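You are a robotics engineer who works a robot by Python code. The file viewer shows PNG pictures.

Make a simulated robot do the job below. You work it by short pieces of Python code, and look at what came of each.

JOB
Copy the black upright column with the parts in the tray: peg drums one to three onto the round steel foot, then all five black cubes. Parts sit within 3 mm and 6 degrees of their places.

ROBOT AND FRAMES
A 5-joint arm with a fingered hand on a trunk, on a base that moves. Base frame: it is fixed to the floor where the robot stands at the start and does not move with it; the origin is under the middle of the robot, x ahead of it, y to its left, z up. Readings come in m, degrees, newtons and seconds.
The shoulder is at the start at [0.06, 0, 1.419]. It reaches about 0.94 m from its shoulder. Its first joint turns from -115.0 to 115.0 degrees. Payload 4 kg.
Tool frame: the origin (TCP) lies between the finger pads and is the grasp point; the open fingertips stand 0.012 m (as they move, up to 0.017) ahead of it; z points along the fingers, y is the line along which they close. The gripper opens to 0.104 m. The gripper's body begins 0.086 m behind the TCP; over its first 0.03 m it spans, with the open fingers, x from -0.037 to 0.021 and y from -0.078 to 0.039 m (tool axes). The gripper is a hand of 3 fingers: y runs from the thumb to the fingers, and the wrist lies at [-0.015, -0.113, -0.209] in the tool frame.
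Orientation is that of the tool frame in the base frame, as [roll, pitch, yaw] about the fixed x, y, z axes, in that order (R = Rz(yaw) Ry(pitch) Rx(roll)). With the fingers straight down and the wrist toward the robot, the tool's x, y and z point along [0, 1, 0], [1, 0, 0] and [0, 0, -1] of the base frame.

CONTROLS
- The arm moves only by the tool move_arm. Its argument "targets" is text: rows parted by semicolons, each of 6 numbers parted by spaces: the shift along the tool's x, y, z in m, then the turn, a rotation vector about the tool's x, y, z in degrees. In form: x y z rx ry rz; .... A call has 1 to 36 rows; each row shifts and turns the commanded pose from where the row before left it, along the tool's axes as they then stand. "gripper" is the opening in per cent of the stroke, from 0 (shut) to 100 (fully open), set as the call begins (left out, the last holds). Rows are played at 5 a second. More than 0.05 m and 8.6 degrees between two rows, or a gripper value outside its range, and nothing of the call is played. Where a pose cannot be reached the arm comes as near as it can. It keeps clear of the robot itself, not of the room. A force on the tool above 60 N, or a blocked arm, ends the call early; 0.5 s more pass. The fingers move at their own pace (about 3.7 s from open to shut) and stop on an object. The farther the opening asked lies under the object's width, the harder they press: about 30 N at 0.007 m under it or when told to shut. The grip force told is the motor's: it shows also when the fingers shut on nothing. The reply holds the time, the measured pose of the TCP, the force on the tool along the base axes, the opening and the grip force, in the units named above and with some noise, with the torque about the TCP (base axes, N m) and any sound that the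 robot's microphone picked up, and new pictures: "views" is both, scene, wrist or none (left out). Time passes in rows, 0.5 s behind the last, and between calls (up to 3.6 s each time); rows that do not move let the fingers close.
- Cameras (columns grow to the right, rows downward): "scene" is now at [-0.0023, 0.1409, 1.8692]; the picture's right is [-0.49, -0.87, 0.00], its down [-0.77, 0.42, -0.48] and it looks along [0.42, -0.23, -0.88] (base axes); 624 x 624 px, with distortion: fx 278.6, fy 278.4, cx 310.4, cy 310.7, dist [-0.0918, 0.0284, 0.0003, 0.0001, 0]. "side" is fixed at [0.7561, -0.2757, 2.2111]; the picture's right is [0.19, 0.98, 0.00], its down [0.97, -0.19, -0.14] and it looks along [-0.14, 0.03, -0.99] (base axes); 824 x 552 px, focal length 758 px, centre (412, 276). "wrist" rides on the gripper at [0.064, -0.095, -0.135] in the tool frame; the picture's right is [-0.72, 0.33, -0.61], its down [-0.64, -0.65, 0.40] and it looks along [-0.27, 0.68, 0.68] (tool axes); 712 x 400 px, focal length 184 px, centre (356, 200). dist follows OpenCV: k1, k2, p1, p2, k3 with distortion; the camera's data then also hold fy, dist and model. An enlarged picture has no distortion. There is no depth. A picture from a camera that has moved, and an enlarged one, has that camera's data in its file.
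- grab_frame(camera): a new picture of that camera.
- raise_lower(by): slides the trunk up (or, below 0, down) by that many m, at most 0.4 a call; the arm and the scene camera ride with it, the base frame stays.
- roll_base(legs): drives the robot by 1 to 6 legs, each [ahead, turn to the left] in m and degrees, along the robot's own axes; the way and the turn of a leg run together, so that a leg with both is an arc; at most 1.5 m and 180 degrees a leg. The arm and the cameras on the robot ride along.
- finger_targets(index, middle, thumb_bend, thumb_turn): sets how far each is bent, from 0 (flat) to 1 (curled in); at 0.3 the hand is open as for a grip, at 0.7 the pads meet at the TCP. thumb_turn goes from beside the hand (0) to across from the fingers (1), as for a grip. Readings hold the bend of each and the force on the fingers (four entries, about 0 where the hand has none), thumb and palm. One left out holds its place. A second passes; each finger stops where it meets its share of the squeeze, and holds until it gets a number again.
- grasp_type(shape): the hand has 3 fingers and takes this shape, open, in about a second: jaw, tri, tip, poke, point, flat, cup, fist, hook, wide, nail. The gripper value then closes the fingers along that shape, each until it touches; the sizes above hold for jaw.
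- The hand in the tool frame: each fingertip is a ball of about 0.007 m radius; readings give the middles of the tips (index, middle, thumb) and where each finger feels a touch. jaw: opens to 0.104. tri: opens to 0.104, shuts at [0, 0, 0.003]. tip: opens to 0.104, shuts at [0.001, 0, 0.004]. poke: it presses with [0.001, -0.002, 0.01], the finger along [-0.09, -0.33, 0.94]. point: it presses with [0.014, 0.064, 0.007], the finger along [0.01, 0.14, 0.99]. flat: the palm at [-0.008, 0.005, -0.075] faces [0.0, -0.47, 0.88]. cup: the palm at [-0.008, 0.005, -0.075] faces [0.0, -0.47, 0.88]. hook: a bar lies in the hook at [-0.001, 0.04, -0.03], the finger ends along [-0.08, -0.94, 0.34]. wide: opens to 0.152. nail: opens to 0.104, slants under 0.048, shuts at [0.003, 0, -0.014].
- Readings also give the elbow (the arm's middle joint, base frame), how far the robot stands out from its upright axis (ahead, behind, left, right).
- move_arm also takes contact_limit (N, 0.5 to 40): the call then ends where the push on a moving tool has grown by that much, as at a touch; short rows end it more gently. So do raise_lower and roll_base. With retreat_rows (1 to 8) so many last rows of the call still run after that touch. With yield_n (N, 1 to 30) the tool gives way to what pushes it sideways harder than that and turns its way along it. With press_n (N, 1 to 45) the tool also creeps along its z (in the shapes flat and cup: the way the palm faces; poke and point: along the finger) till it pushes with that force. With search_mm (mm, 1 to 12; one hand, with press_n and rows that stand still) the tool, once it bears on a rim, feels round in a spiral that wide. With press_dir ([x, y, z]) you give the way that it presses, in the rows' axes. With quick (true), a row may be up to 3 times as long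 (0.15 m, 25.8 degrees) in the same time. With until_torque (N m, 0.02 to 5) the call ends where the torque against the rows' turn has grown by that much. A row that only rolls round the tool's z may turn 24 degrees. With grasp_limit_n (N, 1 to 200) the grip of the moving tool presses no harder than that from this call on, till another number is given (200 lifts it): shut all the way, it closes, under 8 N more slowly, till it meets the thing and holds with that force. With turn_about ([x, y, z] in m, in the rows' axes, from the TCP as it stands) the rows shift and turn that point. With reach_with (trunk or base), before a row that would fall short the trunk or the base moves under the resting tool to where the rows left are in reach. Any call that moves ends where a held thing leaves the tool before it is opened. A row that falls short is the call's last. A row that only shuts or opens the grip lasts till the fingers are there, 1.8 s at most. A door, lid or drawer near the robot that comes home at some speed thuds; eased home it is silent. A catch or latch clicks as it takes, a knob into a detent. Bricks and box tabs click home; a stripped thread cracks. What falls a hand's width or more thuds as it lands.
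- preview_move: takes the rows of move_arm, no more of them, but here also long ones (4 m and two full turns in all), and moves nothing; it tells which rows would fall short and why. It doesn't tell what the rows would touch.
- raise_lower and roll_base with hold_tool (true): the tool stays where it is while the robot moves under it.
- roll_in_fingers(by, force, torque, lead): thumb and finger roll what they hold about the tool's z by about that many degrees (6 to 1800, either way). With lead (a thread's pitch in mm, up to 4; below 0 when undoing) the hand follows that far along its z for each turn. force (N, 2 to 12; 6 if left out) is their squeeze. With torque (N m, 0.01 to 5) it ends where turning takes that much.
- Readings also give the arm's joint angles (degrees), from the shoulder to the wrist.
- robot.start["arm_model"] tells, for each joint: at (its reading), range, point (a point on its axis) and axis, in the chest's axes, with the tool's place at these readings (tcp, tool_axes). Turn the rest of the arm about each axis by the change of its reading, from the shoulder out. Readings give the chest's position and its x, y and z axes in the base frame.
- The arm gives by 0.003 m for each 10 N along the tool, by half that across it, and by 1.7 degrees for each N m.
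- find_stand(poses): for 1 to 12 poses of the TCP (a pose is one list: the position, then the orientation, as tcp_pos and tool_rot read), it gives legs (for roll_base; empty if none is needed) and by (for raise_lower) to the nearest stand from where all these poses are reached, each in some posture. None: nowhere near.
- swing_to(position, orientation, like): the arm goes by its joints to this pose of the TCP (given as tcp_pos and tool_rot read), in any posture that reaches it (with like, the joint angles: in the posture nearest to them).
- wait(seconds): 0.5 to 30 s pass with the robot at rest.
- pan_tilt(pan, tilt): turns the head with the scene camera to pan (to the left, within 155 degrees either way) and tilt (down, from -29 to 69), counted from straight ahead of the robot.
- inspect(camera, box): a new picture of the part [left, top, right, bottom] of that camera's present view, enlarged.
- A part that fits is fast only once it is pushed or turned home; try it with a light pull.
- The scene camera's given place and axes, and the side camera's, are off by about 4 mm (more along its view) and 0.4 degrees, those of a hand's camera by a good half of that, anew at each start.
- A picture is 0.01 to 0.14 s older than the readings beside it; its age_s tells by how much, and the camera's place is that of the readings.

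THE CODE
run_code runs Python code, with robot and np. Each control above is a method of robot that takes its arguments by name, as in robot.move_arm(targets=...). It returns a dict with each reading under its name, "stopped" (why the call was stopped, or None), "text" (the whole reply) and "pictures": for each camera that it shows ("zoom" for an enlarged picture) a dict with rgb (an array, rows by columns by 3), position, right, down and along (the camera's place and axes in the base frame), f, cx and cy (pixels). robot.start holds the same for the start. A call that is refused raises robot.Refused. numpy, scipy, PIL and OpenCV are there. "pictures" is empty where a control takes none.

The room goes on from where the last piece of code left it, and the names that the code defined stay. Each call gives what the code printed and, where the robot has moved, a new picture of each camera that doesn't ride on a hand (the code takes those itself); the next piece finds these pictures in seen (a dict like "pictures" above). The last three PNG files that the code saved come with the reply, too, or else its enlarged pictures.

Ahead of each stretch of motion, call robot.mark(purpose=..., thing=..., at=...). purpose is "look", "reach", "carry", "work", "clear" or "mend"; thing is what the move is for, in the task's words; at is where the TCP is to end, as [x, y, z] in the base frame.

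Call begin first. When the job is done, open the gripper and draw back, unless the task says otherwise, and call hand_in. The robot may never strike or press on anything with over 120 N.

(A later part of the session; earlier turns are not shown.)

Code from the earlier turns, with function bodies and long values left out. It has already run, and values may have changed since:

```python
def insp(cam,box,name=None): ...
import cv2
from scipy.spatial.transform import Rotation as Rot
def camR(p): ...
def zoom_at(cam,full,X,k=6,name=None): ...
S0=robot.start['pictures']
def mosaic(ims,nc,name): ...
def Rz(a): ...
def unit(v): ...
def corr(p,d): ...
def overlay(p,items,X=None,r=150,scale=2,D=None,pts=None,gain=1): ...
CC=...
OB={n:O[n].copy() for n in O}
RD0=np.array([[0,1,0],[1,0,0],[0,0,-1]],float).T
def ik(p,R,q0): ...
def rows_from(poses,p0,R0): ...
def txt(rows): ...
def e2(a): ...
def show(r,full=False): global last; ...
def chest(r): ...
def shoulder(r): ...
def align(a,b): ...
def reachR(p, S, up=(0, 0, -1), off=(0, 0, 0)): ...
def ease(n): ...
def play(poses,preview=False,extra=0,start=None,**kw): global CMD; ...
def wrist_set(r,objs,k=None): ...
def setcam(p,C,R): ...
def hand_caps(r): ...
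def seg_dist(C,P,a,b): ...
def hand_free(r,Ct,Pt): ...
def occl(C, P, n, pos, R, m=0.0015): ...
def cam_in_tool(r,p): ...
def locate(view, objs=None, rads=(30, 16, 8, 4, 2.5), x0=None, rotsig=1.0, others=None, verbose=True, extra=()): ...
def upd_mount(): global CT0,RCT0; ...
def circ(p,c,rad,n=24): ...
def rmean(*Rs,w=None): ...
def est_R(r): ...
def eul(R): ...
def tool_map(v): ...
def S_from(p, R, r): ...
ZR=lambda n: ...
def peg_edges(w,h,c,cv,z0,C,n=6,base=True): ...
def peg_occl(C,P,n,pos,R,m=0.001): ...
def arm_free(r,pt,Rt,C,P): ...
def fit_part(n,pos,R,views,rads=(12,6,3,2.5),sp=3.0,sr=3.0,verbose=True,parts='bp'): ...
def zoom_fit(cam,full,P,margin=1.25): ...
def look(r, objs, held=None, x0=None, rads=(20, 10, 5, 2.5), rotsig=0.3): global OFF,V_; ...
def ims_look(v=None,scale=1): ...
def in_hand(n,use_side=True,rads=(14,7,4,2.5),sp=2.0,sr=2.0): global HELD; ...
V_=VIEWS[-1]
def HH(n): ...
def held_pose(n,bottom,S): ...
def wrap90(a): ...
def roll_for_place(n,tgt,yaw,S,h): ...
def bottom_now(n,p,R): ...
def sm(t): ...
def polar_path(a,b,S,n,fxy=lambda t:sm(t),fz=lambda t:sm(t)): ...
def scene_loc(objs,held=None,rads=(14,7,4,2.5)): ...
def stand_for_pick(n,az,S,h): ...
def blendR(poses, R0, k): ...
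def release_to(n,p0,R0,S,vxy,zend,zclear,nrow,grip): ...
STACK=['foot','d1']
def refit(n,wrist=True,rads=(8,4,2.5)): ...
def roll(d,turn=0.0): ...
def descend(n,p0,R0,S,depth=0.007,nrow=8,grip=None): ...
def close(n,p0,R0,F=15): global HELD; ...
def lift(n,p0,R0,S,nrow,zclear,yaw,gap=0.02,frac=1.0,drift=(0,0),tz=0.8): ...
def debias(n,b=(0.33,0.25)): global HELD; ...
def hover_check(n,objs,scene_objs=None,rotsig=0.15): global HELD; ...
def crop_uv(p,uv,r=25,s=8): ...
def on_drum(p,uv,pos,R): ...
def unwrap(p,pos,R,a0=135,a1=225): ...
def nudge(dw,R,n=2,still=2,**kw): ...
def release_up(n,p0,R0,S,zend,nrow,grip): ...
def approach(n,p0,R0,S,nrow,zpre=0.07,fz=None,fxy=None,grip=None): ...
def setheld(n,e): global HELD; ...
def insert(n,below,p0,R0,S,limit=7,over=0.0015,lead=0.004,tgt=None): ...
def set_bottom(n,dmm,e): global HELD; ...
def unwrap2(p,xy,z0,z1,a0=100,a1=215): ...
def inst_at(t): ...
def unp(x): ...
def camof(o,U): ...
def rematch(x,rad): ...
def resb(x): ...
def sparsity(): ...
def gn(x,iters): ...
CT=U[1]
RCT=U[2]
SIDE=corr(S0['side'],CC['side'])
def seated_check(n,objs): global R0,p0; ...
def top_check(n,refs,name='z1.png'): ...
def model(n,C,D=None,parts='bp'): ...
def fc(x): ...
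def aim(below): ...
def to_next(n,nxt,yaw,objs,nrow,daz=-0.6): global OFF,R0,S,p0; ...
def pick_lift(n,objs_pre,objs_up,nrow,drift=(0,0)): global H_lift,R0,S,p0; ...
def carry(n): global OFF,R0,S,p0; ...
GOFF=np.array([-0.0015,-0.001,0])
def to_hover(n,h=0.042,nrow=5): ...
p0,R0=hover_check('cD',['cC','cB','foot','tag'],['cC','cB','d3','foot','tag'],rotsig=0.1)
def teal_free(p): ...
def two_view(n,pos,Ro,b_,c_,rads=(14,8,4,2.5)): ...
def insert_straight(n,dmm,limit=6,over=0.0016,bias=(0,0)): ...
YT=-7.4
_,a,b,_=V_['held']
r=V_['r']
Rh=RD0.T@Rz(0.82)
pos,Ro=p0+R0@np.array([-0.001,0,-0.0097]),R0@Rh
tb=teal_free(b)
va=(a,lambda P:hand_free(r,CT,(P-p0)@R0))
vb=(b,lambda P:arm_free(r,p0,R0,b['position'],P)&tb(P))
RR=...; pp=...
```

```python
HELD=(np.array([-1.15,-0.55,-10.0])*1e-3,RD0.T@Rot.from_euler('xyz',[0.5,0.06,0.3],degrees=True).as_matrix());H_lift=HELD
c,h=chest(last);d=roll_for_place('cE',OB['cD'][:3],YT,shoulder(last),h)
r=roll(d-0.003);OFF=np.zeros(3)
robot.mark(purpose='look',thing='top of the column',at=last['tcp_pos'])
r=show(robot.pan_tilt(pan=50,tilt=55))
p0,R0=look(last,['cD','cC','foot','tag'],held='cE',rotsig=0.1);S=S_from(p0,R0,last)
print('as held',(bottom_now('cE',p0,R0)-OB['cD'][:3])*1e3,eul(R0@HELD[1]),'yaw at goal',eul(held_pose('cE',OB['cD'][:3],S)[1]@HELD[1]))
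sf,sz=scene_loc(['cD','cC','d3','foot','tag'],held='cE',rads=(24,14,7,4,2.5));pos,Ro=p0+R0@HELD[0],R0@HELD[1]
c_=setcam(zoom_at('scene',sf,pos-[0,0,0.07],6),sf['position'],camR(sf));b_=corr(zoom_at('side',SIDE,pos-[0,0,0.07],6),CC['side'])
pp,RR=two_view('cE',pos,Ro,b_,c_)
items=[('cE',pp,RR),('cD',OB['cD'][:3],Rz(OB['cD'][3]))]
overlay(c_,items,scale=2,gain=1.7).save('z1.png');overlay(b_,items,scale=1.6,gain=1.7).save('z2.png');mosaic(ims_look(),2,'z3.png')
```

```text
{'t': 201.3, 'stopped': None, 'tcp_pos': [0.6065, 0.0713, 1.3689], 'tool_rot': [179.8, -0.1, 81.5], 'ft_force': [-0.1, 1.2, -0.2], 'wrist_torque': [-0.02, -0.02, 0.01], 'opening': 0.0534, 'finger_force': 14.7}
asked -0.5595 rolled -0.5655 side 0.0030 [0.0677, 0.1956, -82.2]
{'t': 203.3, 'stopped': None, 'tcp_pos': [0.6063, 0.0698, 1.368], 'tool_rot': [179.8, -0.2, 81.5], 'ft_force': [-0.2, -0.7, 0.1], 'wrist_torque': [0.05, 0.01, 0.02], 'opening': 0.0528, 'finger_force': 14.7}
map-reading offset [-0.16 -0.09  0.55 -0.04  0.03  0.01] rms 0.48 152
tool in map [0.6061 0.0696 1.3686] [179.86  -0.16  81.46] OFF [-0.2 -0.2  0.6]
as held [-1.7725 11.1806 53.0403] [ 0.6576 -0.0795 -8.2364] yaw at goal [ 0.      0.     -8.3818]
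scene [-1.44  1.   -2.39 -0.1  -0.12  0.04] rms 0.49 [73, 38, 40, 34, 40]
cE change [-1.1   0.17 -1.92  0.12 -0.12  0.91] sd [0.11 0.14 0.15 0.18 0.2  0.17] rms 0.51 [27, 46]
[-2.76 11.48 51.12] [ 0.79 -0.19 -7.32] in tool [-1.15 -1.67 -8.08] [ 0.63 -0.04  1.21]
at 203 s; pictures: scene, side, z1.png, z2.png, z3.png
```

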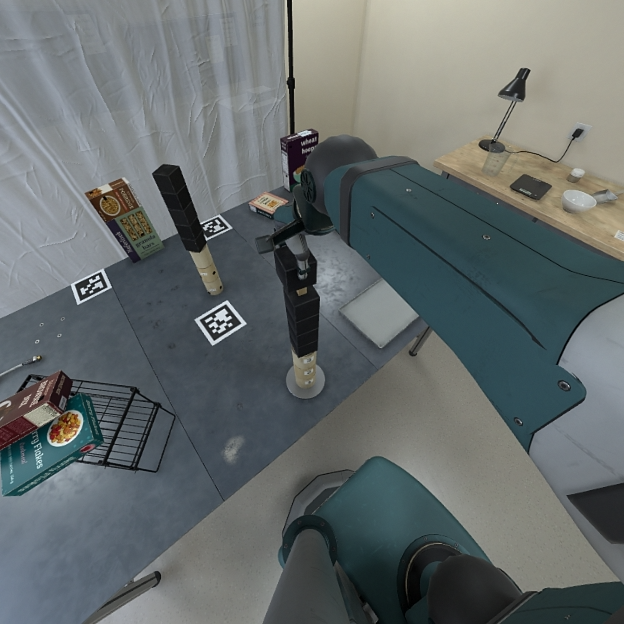

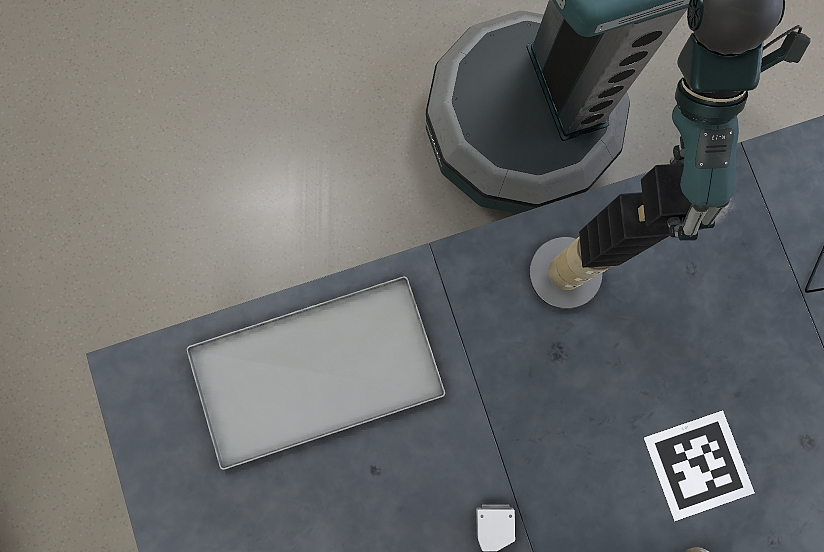

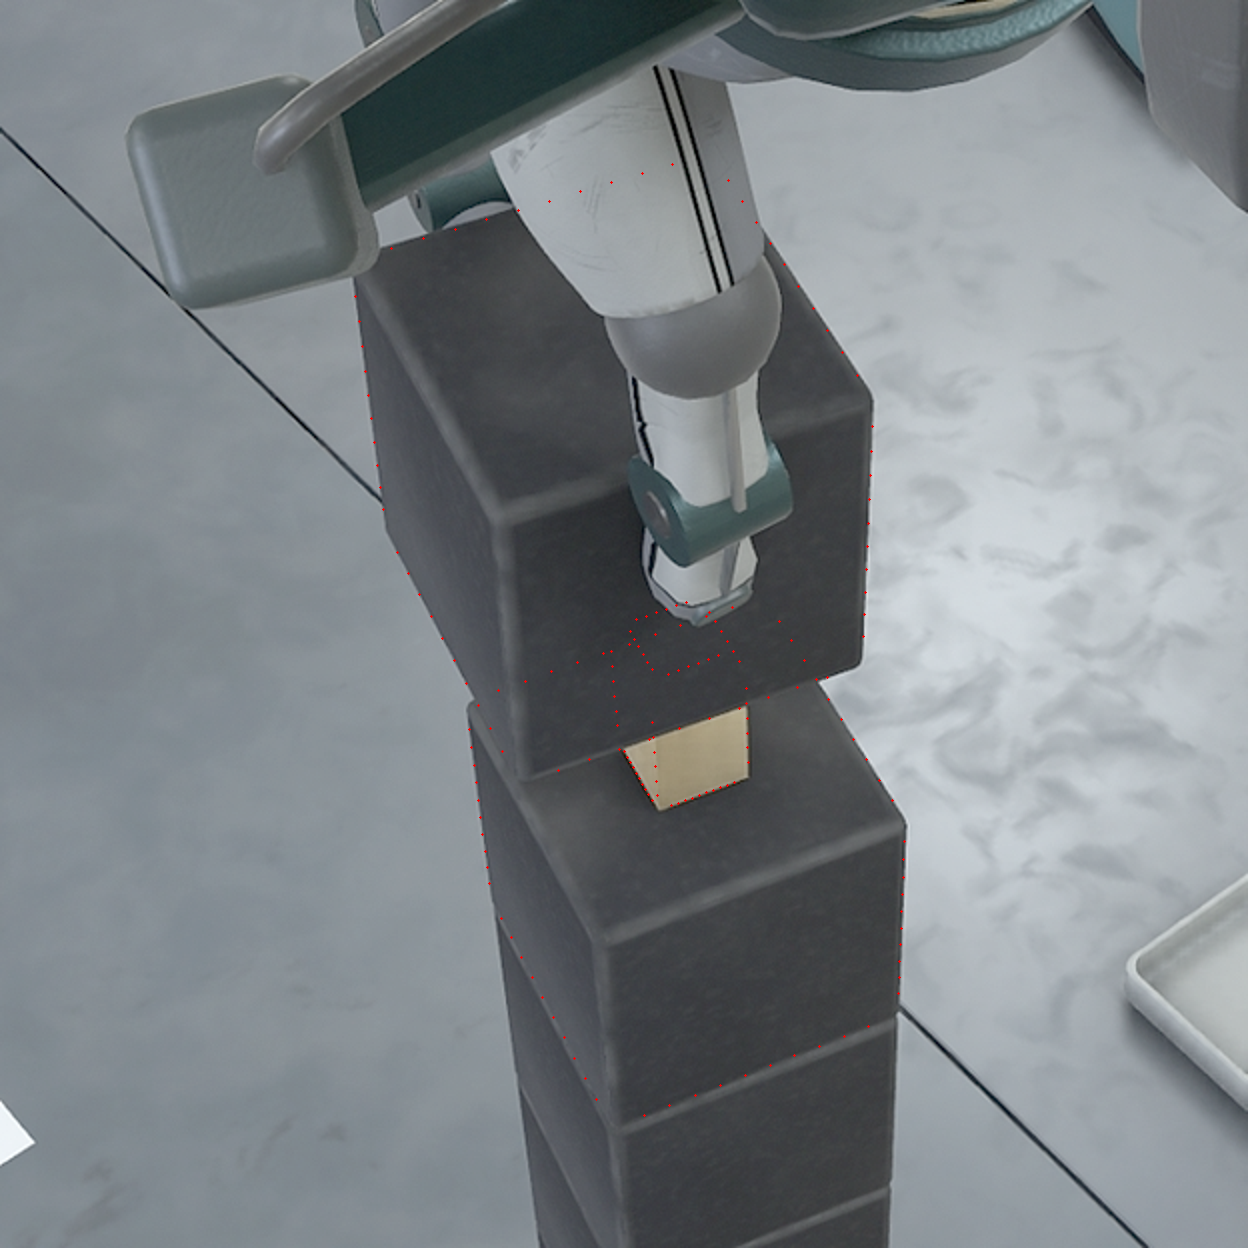

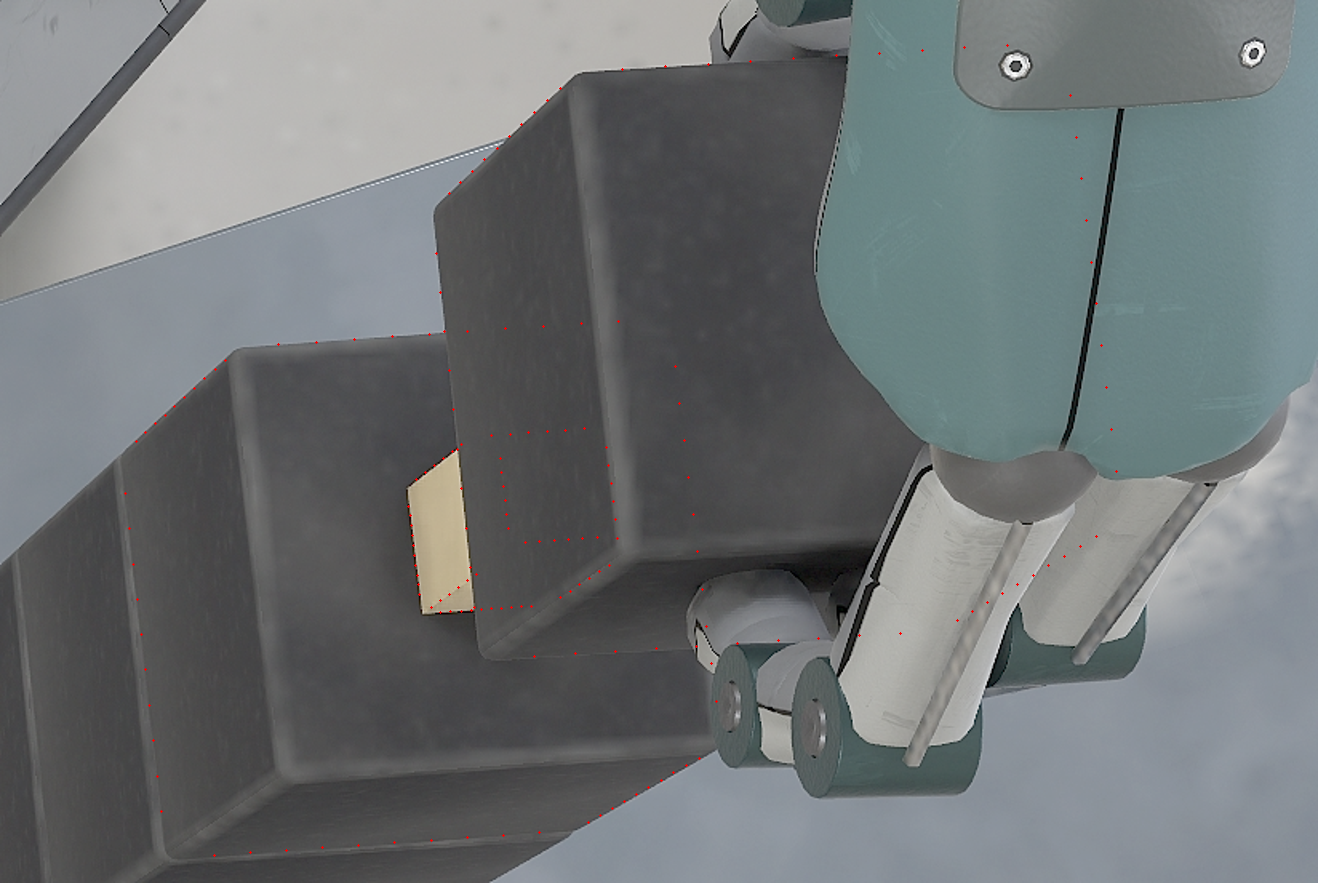

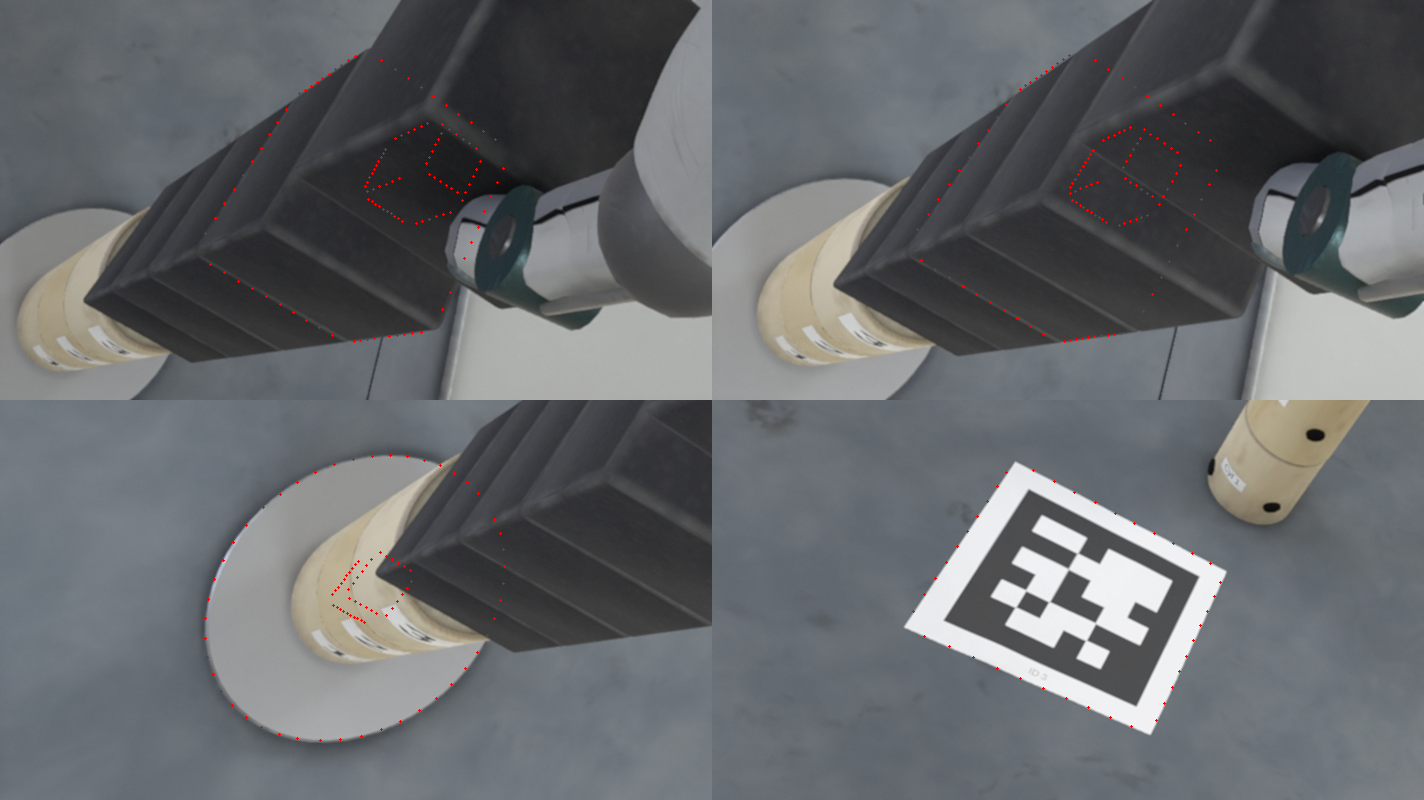

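```python
set_bottom('cE',[-2.65,11.55,51.3],[0.72,0.0,0.6])
r=to_hover('cE',h=0.041,nrow=4)
p0,R0=look(last,['cD','cC','foot','tag'],held='cE',rotsig=0.1);S=S_from(p0,R0,last)
print('as held',(bottom_now('cE',p0,R0)-OB['cD'][:3])*1e3,eul(R0@HELD[1]))
sf,sz=scene_loc(['cD','cC','d3','foot','tag'],held='cE',rads=(24,14,7,4,2.5));pos,Ro=p0+R0@HELD[0],R0@HELD[1]
c_=setcam(zoom_at('scene',sf,pos-[0,0,0.07],6),sf['position'],camR(sf));b_=corr(zoom_at('side',SIDE,pos-[0,0,0.07],6),CC['side'])
pp,RR=two_view('cE',pos,Ro,b_,c_)
items=[('cE',pp,RR),('cD',OB['cD'][:3],Rz(OB['cD'][3]))]
overlay(c_,items,scale=2,gain=1.7).save('z1.png');overlay(b_,items,scale=1.6,gain=1.7).save('z2.png')
```

```text
yaw at goal [ 0.      0.     -7.7857]
{'t': 204.3, 'stopped': None, 'tcp_pos': [0.6086, 0.0582, 1.3586], 'tool_rot': [180.0, 0.5, 81.3], 'ft_force': [-0.2, -0.4, 0.1], 'wrist_torque': [0.0, -0.02, 0.0], 'opening': 0.0528, 'finger_force': 15.1}
map-reading offset [ 0.35  1.27 -0.73 -0.01  0.03  0.03] rms 0.50 155
tool in map [0.6087 0.0593 1.3584] [-179.9     0.5    81.33] OFF [ 0.1  1.1 -0.2]
as held [-0.3308  0.6939 41.1509] [ 0.2234  0.1024 -8.0709]
scene [-1.52  1.16 -2.14 -0.1  -0.11  0.04] rms 0.49 [64, 38, 40, 32, 40]
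cE change [-0.16 -0.18 -0.25 -0.09 -0.23  0.6 ] sd [0.12 0.15 0.15 0.19 0.2  0.17] rms 0.46 [27, 45]
[-0.25  0.42 40.9 ] [ 0.16 -0.14 -7.47] in tool [-1.35 -1.67 -8.  ] [ 0.66 -0.25  1.2 ]
at 204 s; pictures: scene, side, z1.png, z2.png
```

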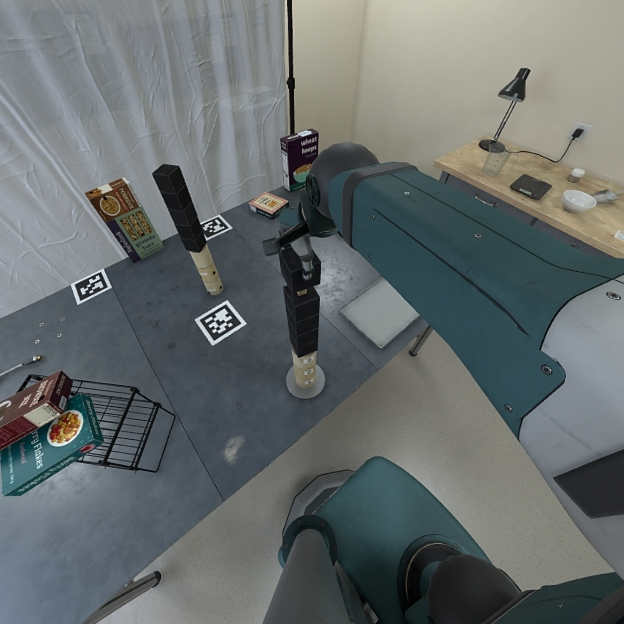

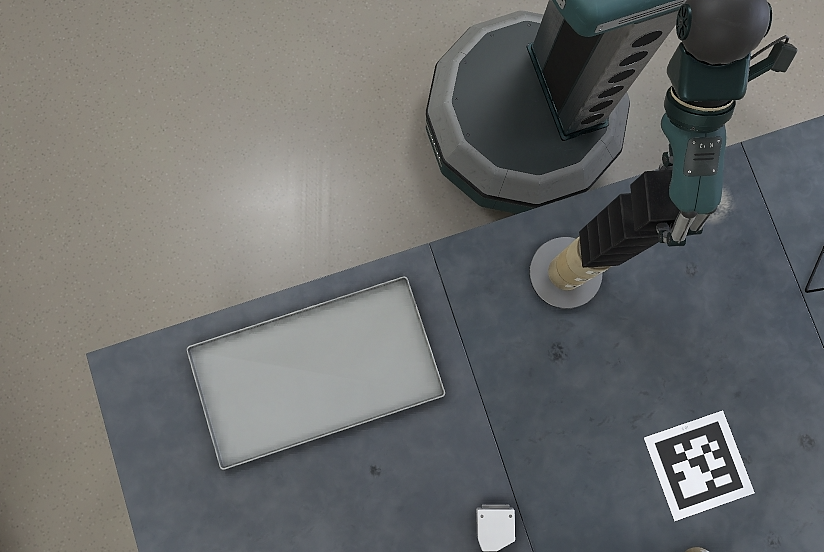

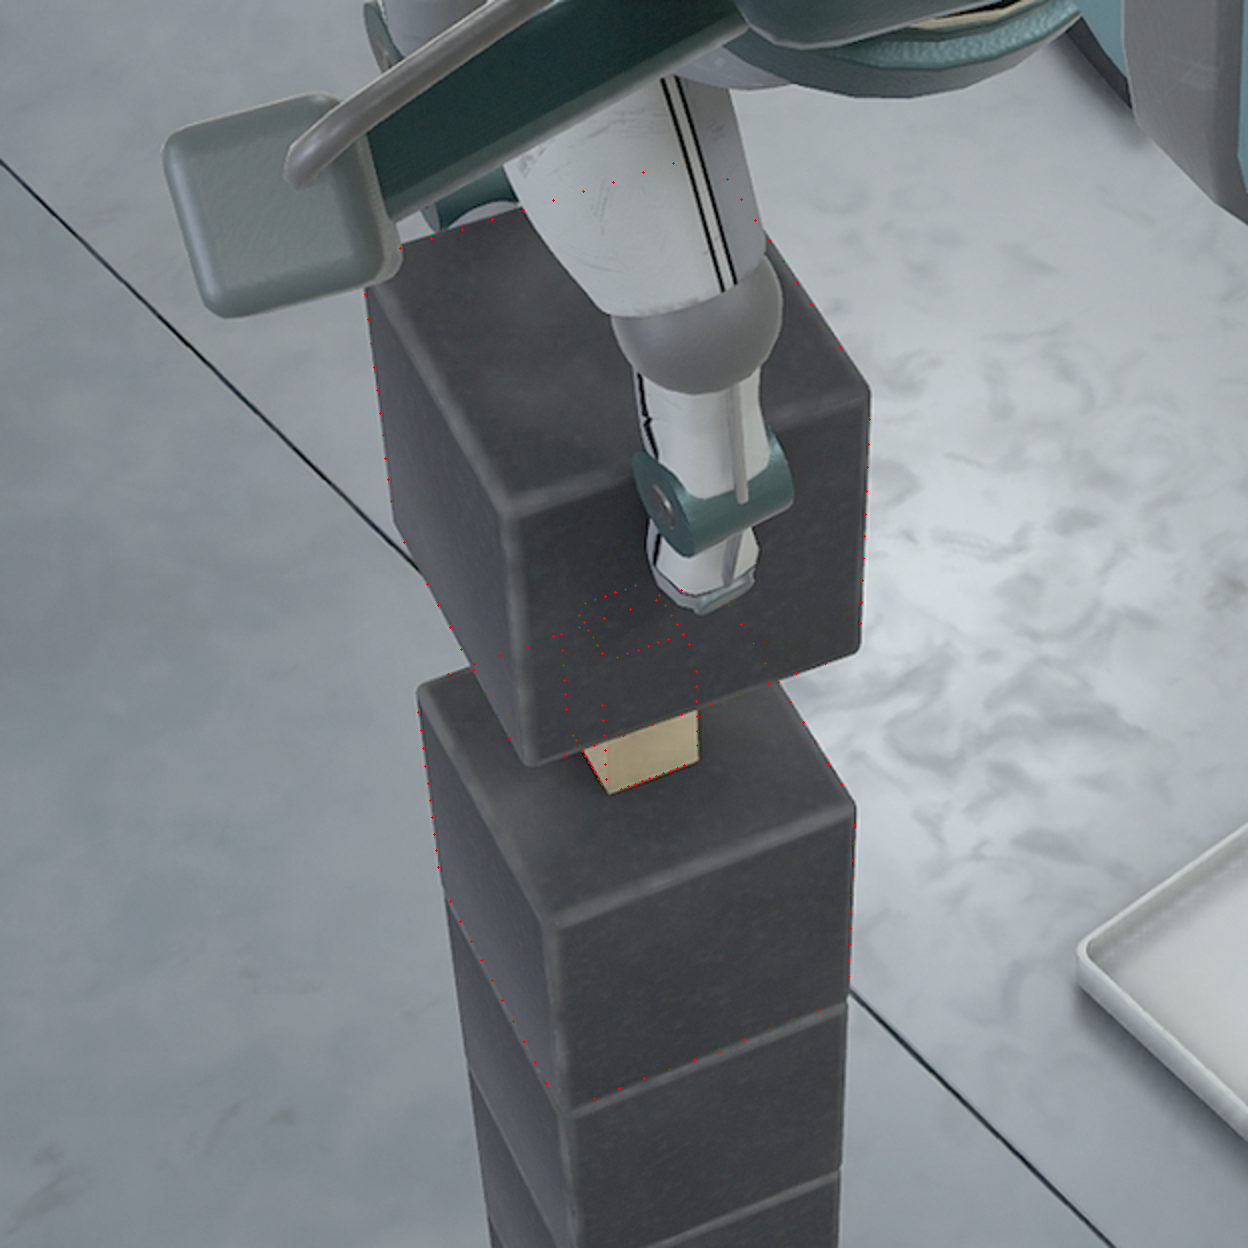

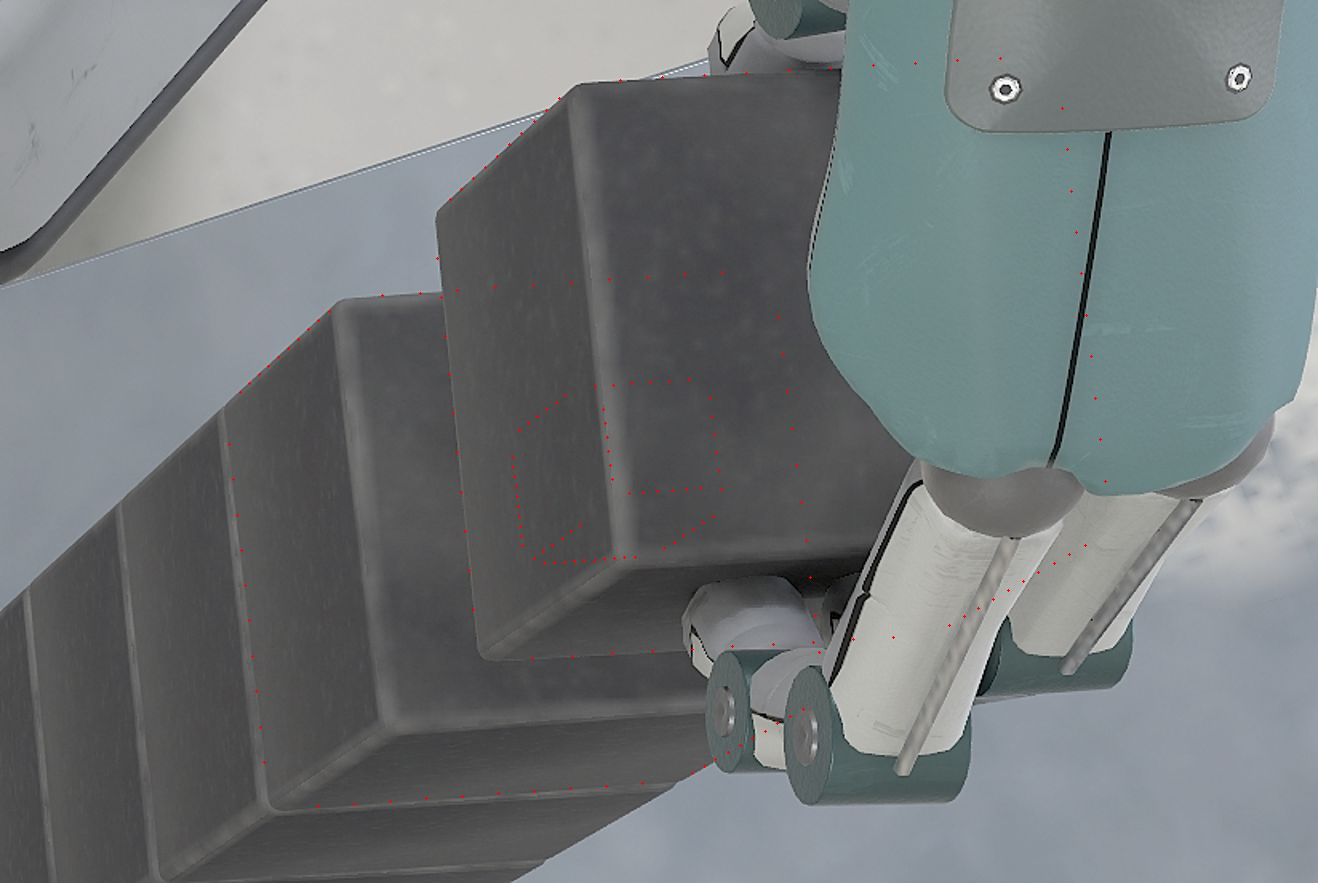

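```python
HELD=(R0.T@(pp-p0),R0.T@RR)
r=insert_straight('cE',[-0.2,0.5,41.0])
p0,R0=look(last,['cD','cC','foot','tag'],held='cE',rotsig=0.1,rads=(10,5,2.5));S=S_from(p0,R0,last)
print('as held',(bottom_now('cE',p0,R0)-OB['cD'][:3])*1e3,eul(R0@HELD[1]))
sf,sz=scene_loc(['cD','cC','d3','foot','tag'],held='cE',rads=(24,14,7,4,2.5));pos,Ro=p0+R0@HELD[0],R0@HELD[1]
c_=setcam(zoom_at('scene',sf,pos-[0,0,0.08],6),sf['position'],camR(sf));b_=corr(zoom_at('side',SIDE,pos-[0,0,0.07],6),CC['side'])
overlay(c_,[],scale=2,gain=1.7).save('z1.png');overlay(b_,[],scale=1.6,gain=1.7).save('z2.png')
```

```text
{'t': 207.8, 'stopped': None, 'tcp_pos': [0.6094, 0.0592, 1.3169], 'tool_rot': [-179.9, 0.7, 81.6], 'ft_force': [-0.2, 0.4, 0.7], 'wrist_torque': [-0.01, -0.05, 0.01], 'opening': 0.0528, 'finger_force': 15.4}
went down 0.04170000000000007 of 0.041
map-reading offset [-0.12 -1.98  0.66 -0.07 -0.    0.01] rms 0.61 154
tool in map [0.6094 0.0582 1.3175] [-179.96    0.75   81.48] OFF [-0.  -1.   0.6]
as held [ 0.4636 -0.9336 -0.0443] [-0.0879 -0.1891 -7.3152]
scene [ 0.29  2.01  3.65 -0.04  0.12 -0.11] rms 0.53 [40, 38, 40, 38, 40]
at 208 s; pictures: scene, side, z1.png, z2.png
```

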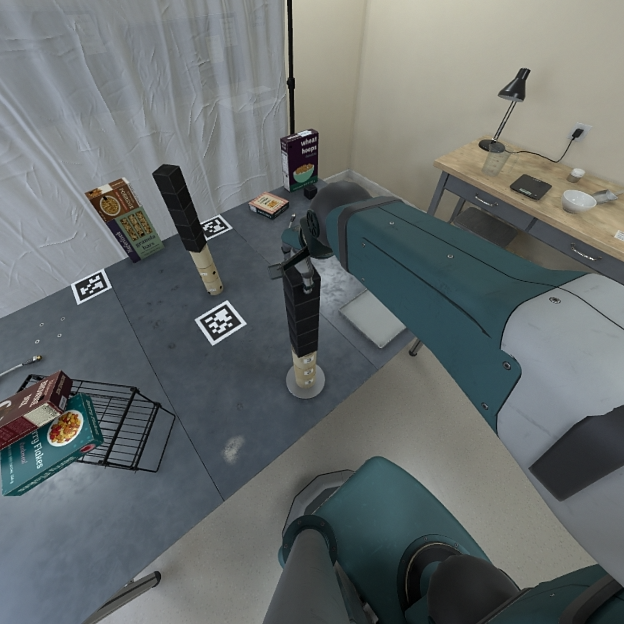

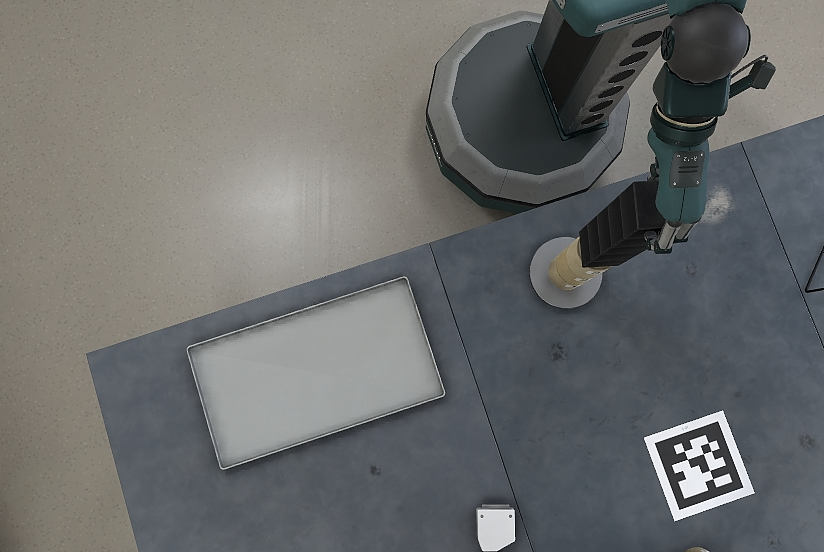

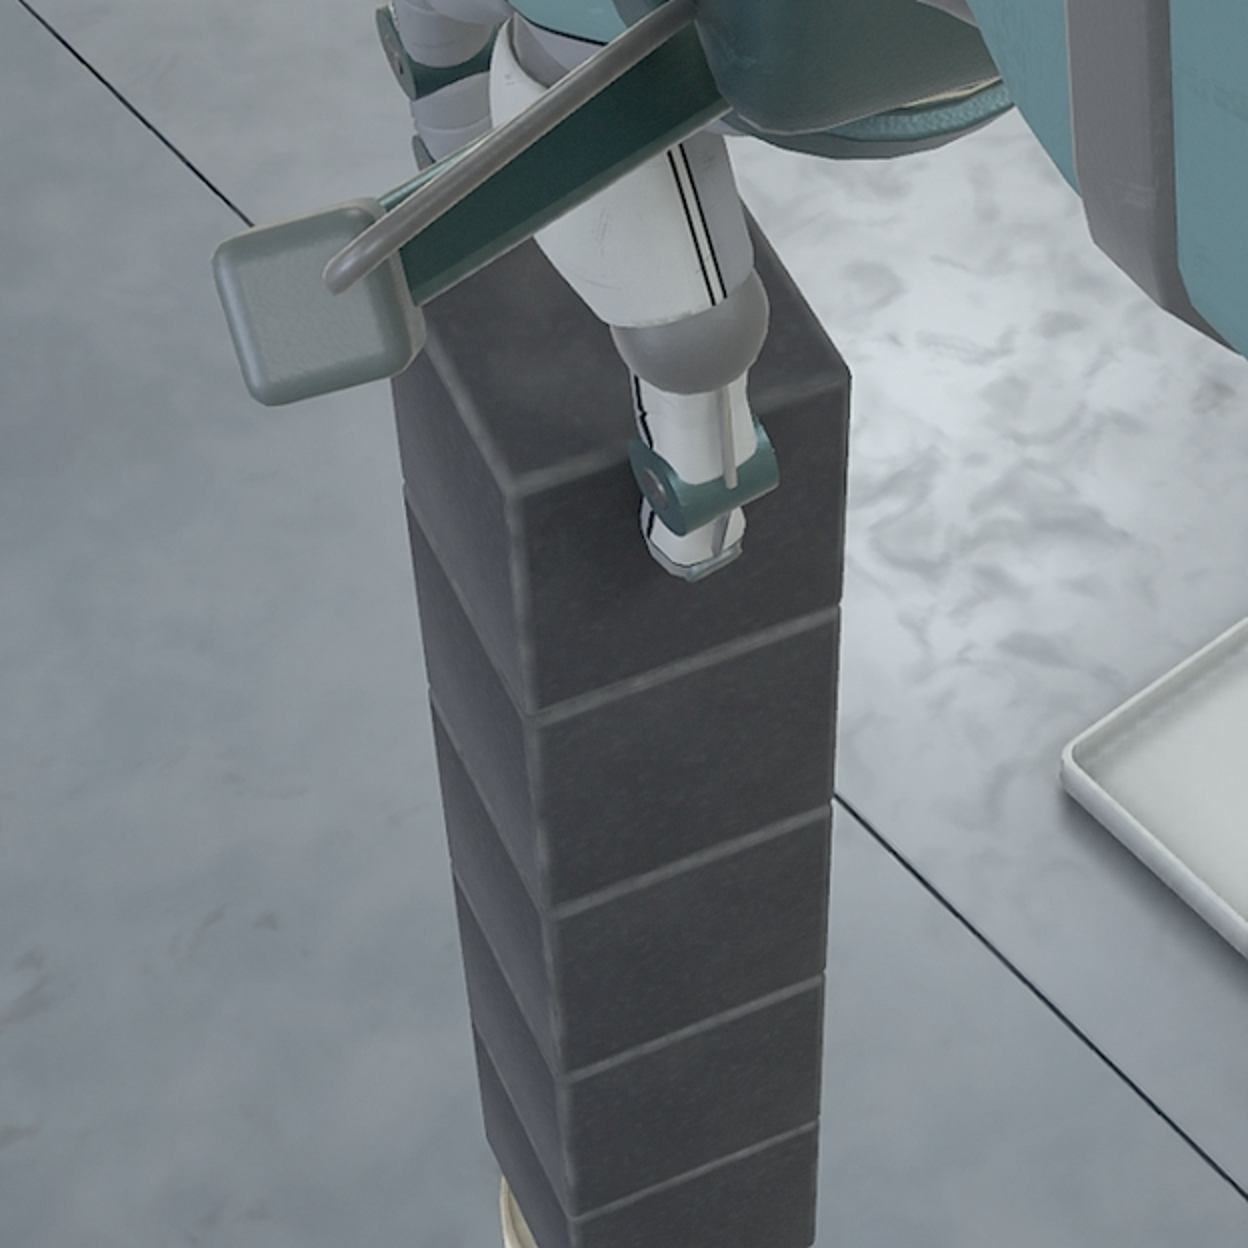

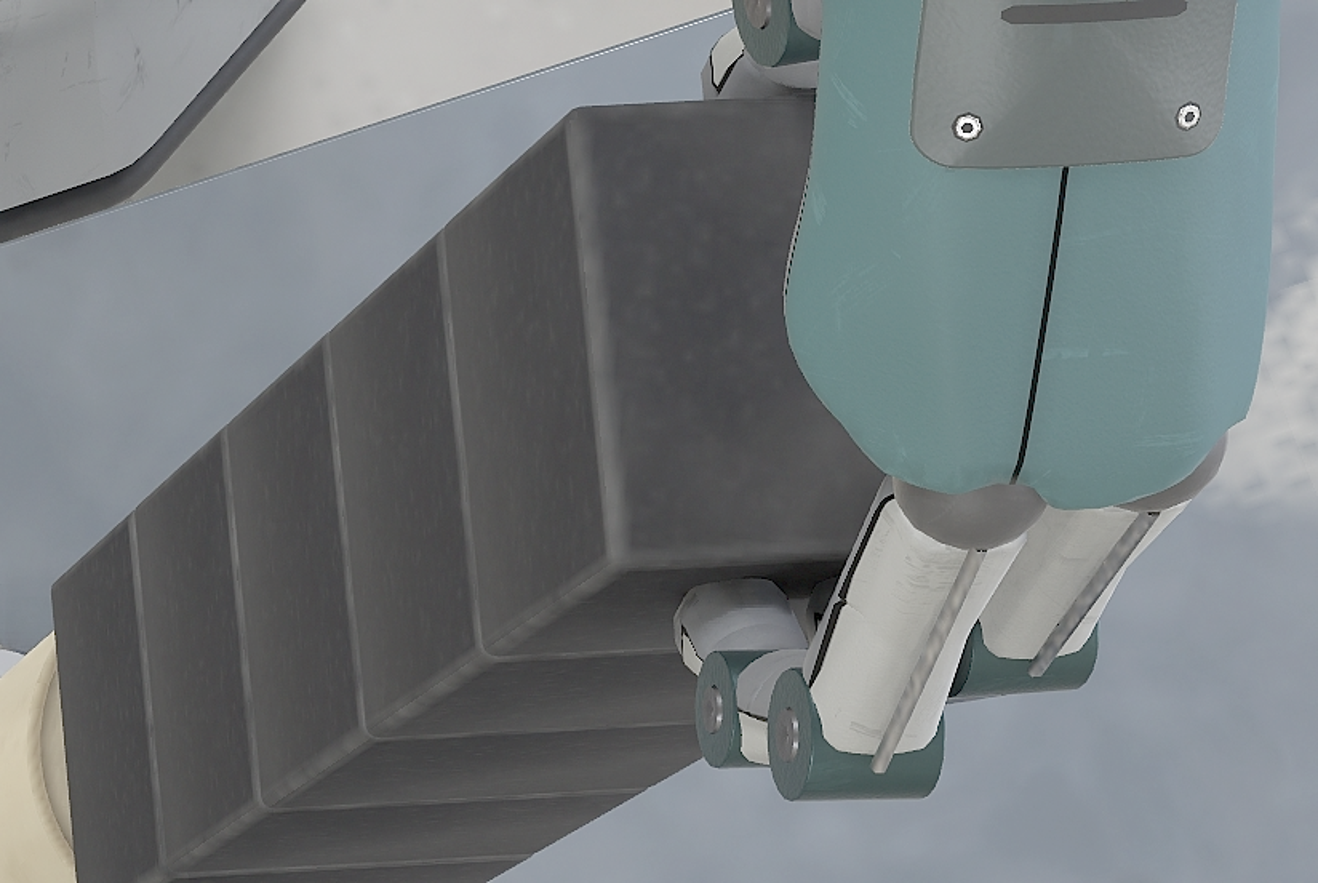

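```python
STACK.append('cE');OB['cE']=np.r_[OB['cD'][:2],OB['cD'][2]+0.06,-7.4]
a=p0+R0@GOFF;ang=np.degrees(np.arctan2(*(a[:2]-S)[::-1]));b=np.r_[S+0.45*e2(ang-36),OB['cE'][2]+0.06];up0=R0.T@[0,0,1];nrow=18
poses=[(p0,R0)]*2
for t,q in zip(np.arange(1,nrow+1)/nrow,polar_path(a,b,S,nrow,fxy=lambda t:sm((t-0.22)/0.78),fz=lambda t:sm(t/0.33))):
    poses.append(reachR(q,S,up=unit(up0+(np.array([0,0,-1])-up0)*sm(t)),off=GOFF))
pv=robot.preview_move(targets=txt(rows_from(poses,p0,R0)))['text'];print(pv);assert pv.startswith('every row is in reach')
robot.mark(purpose='clear',thing='finished column',at=[float(v) for v in poses[-1][0]])
r=show(play(poses,start=(p0,R0),gripper=100,views='wrist'),True)
```

```text
every row is in reach
fingertips at the last pose, as now bent (base frame): [[0.426, -0.2, 1.38], [0.414, -0.212, 1.38], [0.373, -0.155, 1.38]]
t: 213.3
tcp_pos: [0.3986, -0.1804, 1.384]
tool_rot: [179.5, 0.1, 44.4]
ft_force: [-0.2, -0.7, 0.8]
wrist_torque: [0.02, 0.0, 0.01]
opening: 0.1039
finger_force: 0.0
shape: jaw
bend: [0.3, 0.3, 0.3, 0.97]
finger forces: [0.0, 0.0, 0.1, 0.1, 0.1, 0.0]
fingertips: [[0.0057, 0.0583, 0.0027], [-0.0107, 0.0588, 0.0038], [-0.0001, -0.0606, 0.0015]]
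joint angles: [-36.5, -9.8, 0.0, 107.0, 0.0, 45.4, -0.1]
elbow: [0.0582, 0.1446, 1.5987]
joints allow a turn about the tool's z of: [0.0, 0.0]
trunk travel left (down, up): [-0.772, 0.218]
robot x, y, heading: [0.0663, 0.19, -82.2]
stands out: [0.486, 0.286, 0.331, 0.326]
chest position: [0.0657, 0.1902, 1.2589]
chest axes: [[0.1336, -0.991, 0.0], [0.991, 0.1336, -0.0001], [0.0001, 0.0, 1.0]]
head pan, tilt: [50.1, 55.0]
at 213 s; pictures: scene, side
```

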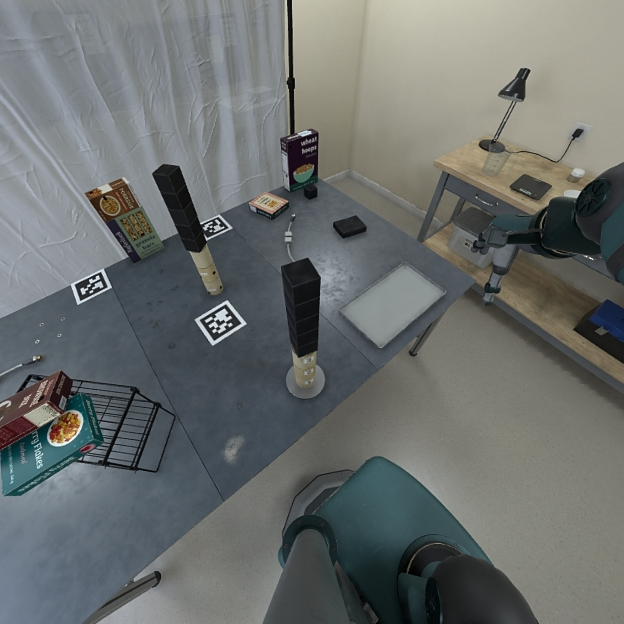

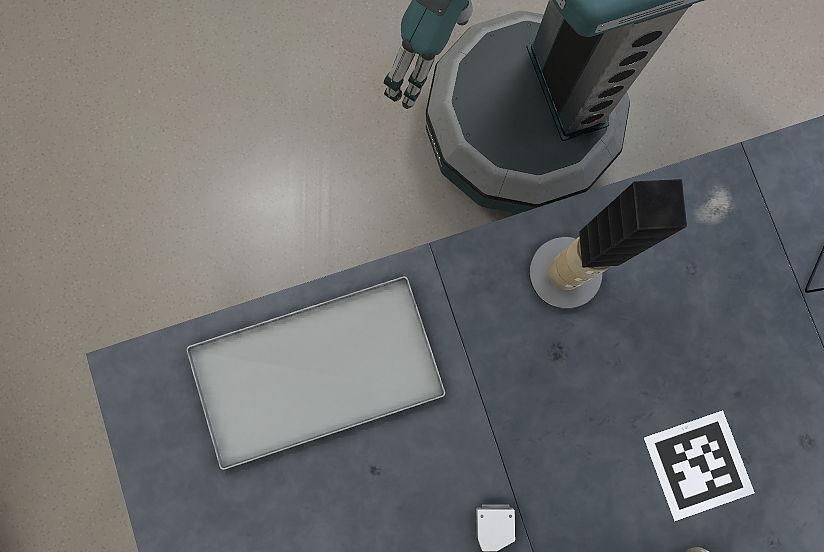

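```python
Rt=est_R(last);V_=dict(r={a:b for a,b in last.items() if a!='pictures'},cam=(np.array(last['tcp_pos'])+Rt@CT,Rt@RCT));ims=[]
for n in STACK[::-1]:
    pp,RR,ic=refit(n,wrist=False,rads=(6,3,2.5))
    if n=='cE': OB[n]=np.r_[pp,eul(RR)[2]]
pp,RR=top_check('cE',['d3','d2','d1','foot','tag'],name='z3.png')
sf=robot.grab_frame(camera='scene')['pictures']['scene']
overlay(insp('scene',[125,150,385,410]),[],scale=2,gain=1.3).save('z1.png');overlay(insp('scene',[225,250,380,405]),[],scale=2,gain=1.4).save('z2.png')
print('tray corners now/at start');a0=np.asarray(S0['side']['rgb']).astype(np.float32).mean(2);a1=np.asarray(robot.grab_frame(camera='side')['pictures']['side']['rgb']).astype(np.float32).mean(2)
for u,v in [(407,280),(442,395),(224,465),(497,520)]:
    m=cv2.matchTemplate(a1[v-16:v+16,u-16:u+16],a0[v-9:v+9,u-9:u+9],cv2.TM_CCOEFF_NORMED);print(np.array(cv2.minMaxLoc(m)[3])-7)
```

```text
cE change [ 0.66 -0.59  0.03 -0.04 -0.03 -0.71] sd [0.06 0.08 0.1  0.06 0.06 0.17] rms 0.61 [60]
cE rel. foot [ -0.39   0.44 555.09] [-0.03 -0.03 -8.11]
cD change [ 1.01 -0.77  0.    0.01 -0.02 -0.75] sd [0.09 0.11 0.1  0.07 0.06 0.24] rms 0.64 [40]
cD rel. foot [ -0.04   0.26 495.06] [ 0.01 -0.02 -7.49]
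cC change [ 0.13 -1.32 -0.    0.   -0.01 -0.31] sd [0.09 0.16 0.1  0.07 0.06 0.25] rms 0.54 [39]
cC rel. foot [ -0.25  -0.21 435.03] [ 0.   -0.01 -8.57]
cB change [ 0.67 -1.65  0.    0.   -0.01  0.31] sd [0.08 0.1  0.1  0.07 0.06 0.22] rms 0.27 [40]
cB rel. foot [  0.06  -0.82 375.02] [ 0.   -0.01 -7.71]
cA change [ 0.14 -0.14  0.01  0.01 -0.   -0.05] sd [0.08 0.1  0.1  0.07 0.06 0.24] rms 0.34 [40]
cA rel. foot [ -0.31   0.23 315.01] [ 0.01  0.   -7.85]
d3 change [-0.34  0.44  0.   -0.    0.02 -0.  ] sd [0.1  0.12 0.1  0.07 0.06 2.67] rms 0.38 [40]
d3 rel. foot [ -0.26   0.28 254.87] [-0.01  0.02 -6.79]
d2 change [-0.06  0.06  0.   -0.    0.01  0.  ] sd [0.1  0.12 0.1  0.07 0.06 2.67] rms 0.38 [41]
d2 rel. foot [ -0.28   0.33 169.91] [-0.01  0.01 -7.13]
d1 change [-0.08 -0.01 -0.   -0.   -0.    0.  ] sd [0.1  0.13 0.1  0.07 0.06 2.67] rms 0.30 [43]
d1 rel. foot [-0.17 -0.01 84.96] [-0.  -0.  -7.5]
foot change [-0.17  0.95 -0.   -0.   -0.01  1.02] sd [0.1  0.13 0.1  0.07 0.07 1.07] rms 0.56 [38]
foot rel. foot [-0.17  0.95 -0.  ] [-0.   -0.01 -7.16]
scene [-0.6   0.81  0.57 -0.02 -0.   -0.04] rms 0.40 [40, 38, 37, 35, 40]
cE change [ 0.17 -0.55  1.62 -0.23 -0.44  0.36] sd [0.08 0.08 0.1  0.14 0.18 0.13] rms 0.54 [60, 59]
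cE rel. foot [ -0.21  -0.11 556.71] [-0.16 -0.47 -7.76] rel. below [ 0.84 -1.13 61.65]
tray corners now/at start
[0 0]
[0 0]
[0 0]
[-1  0]
at 213 s; pictures: z3.png, z1.png, z2.png
```

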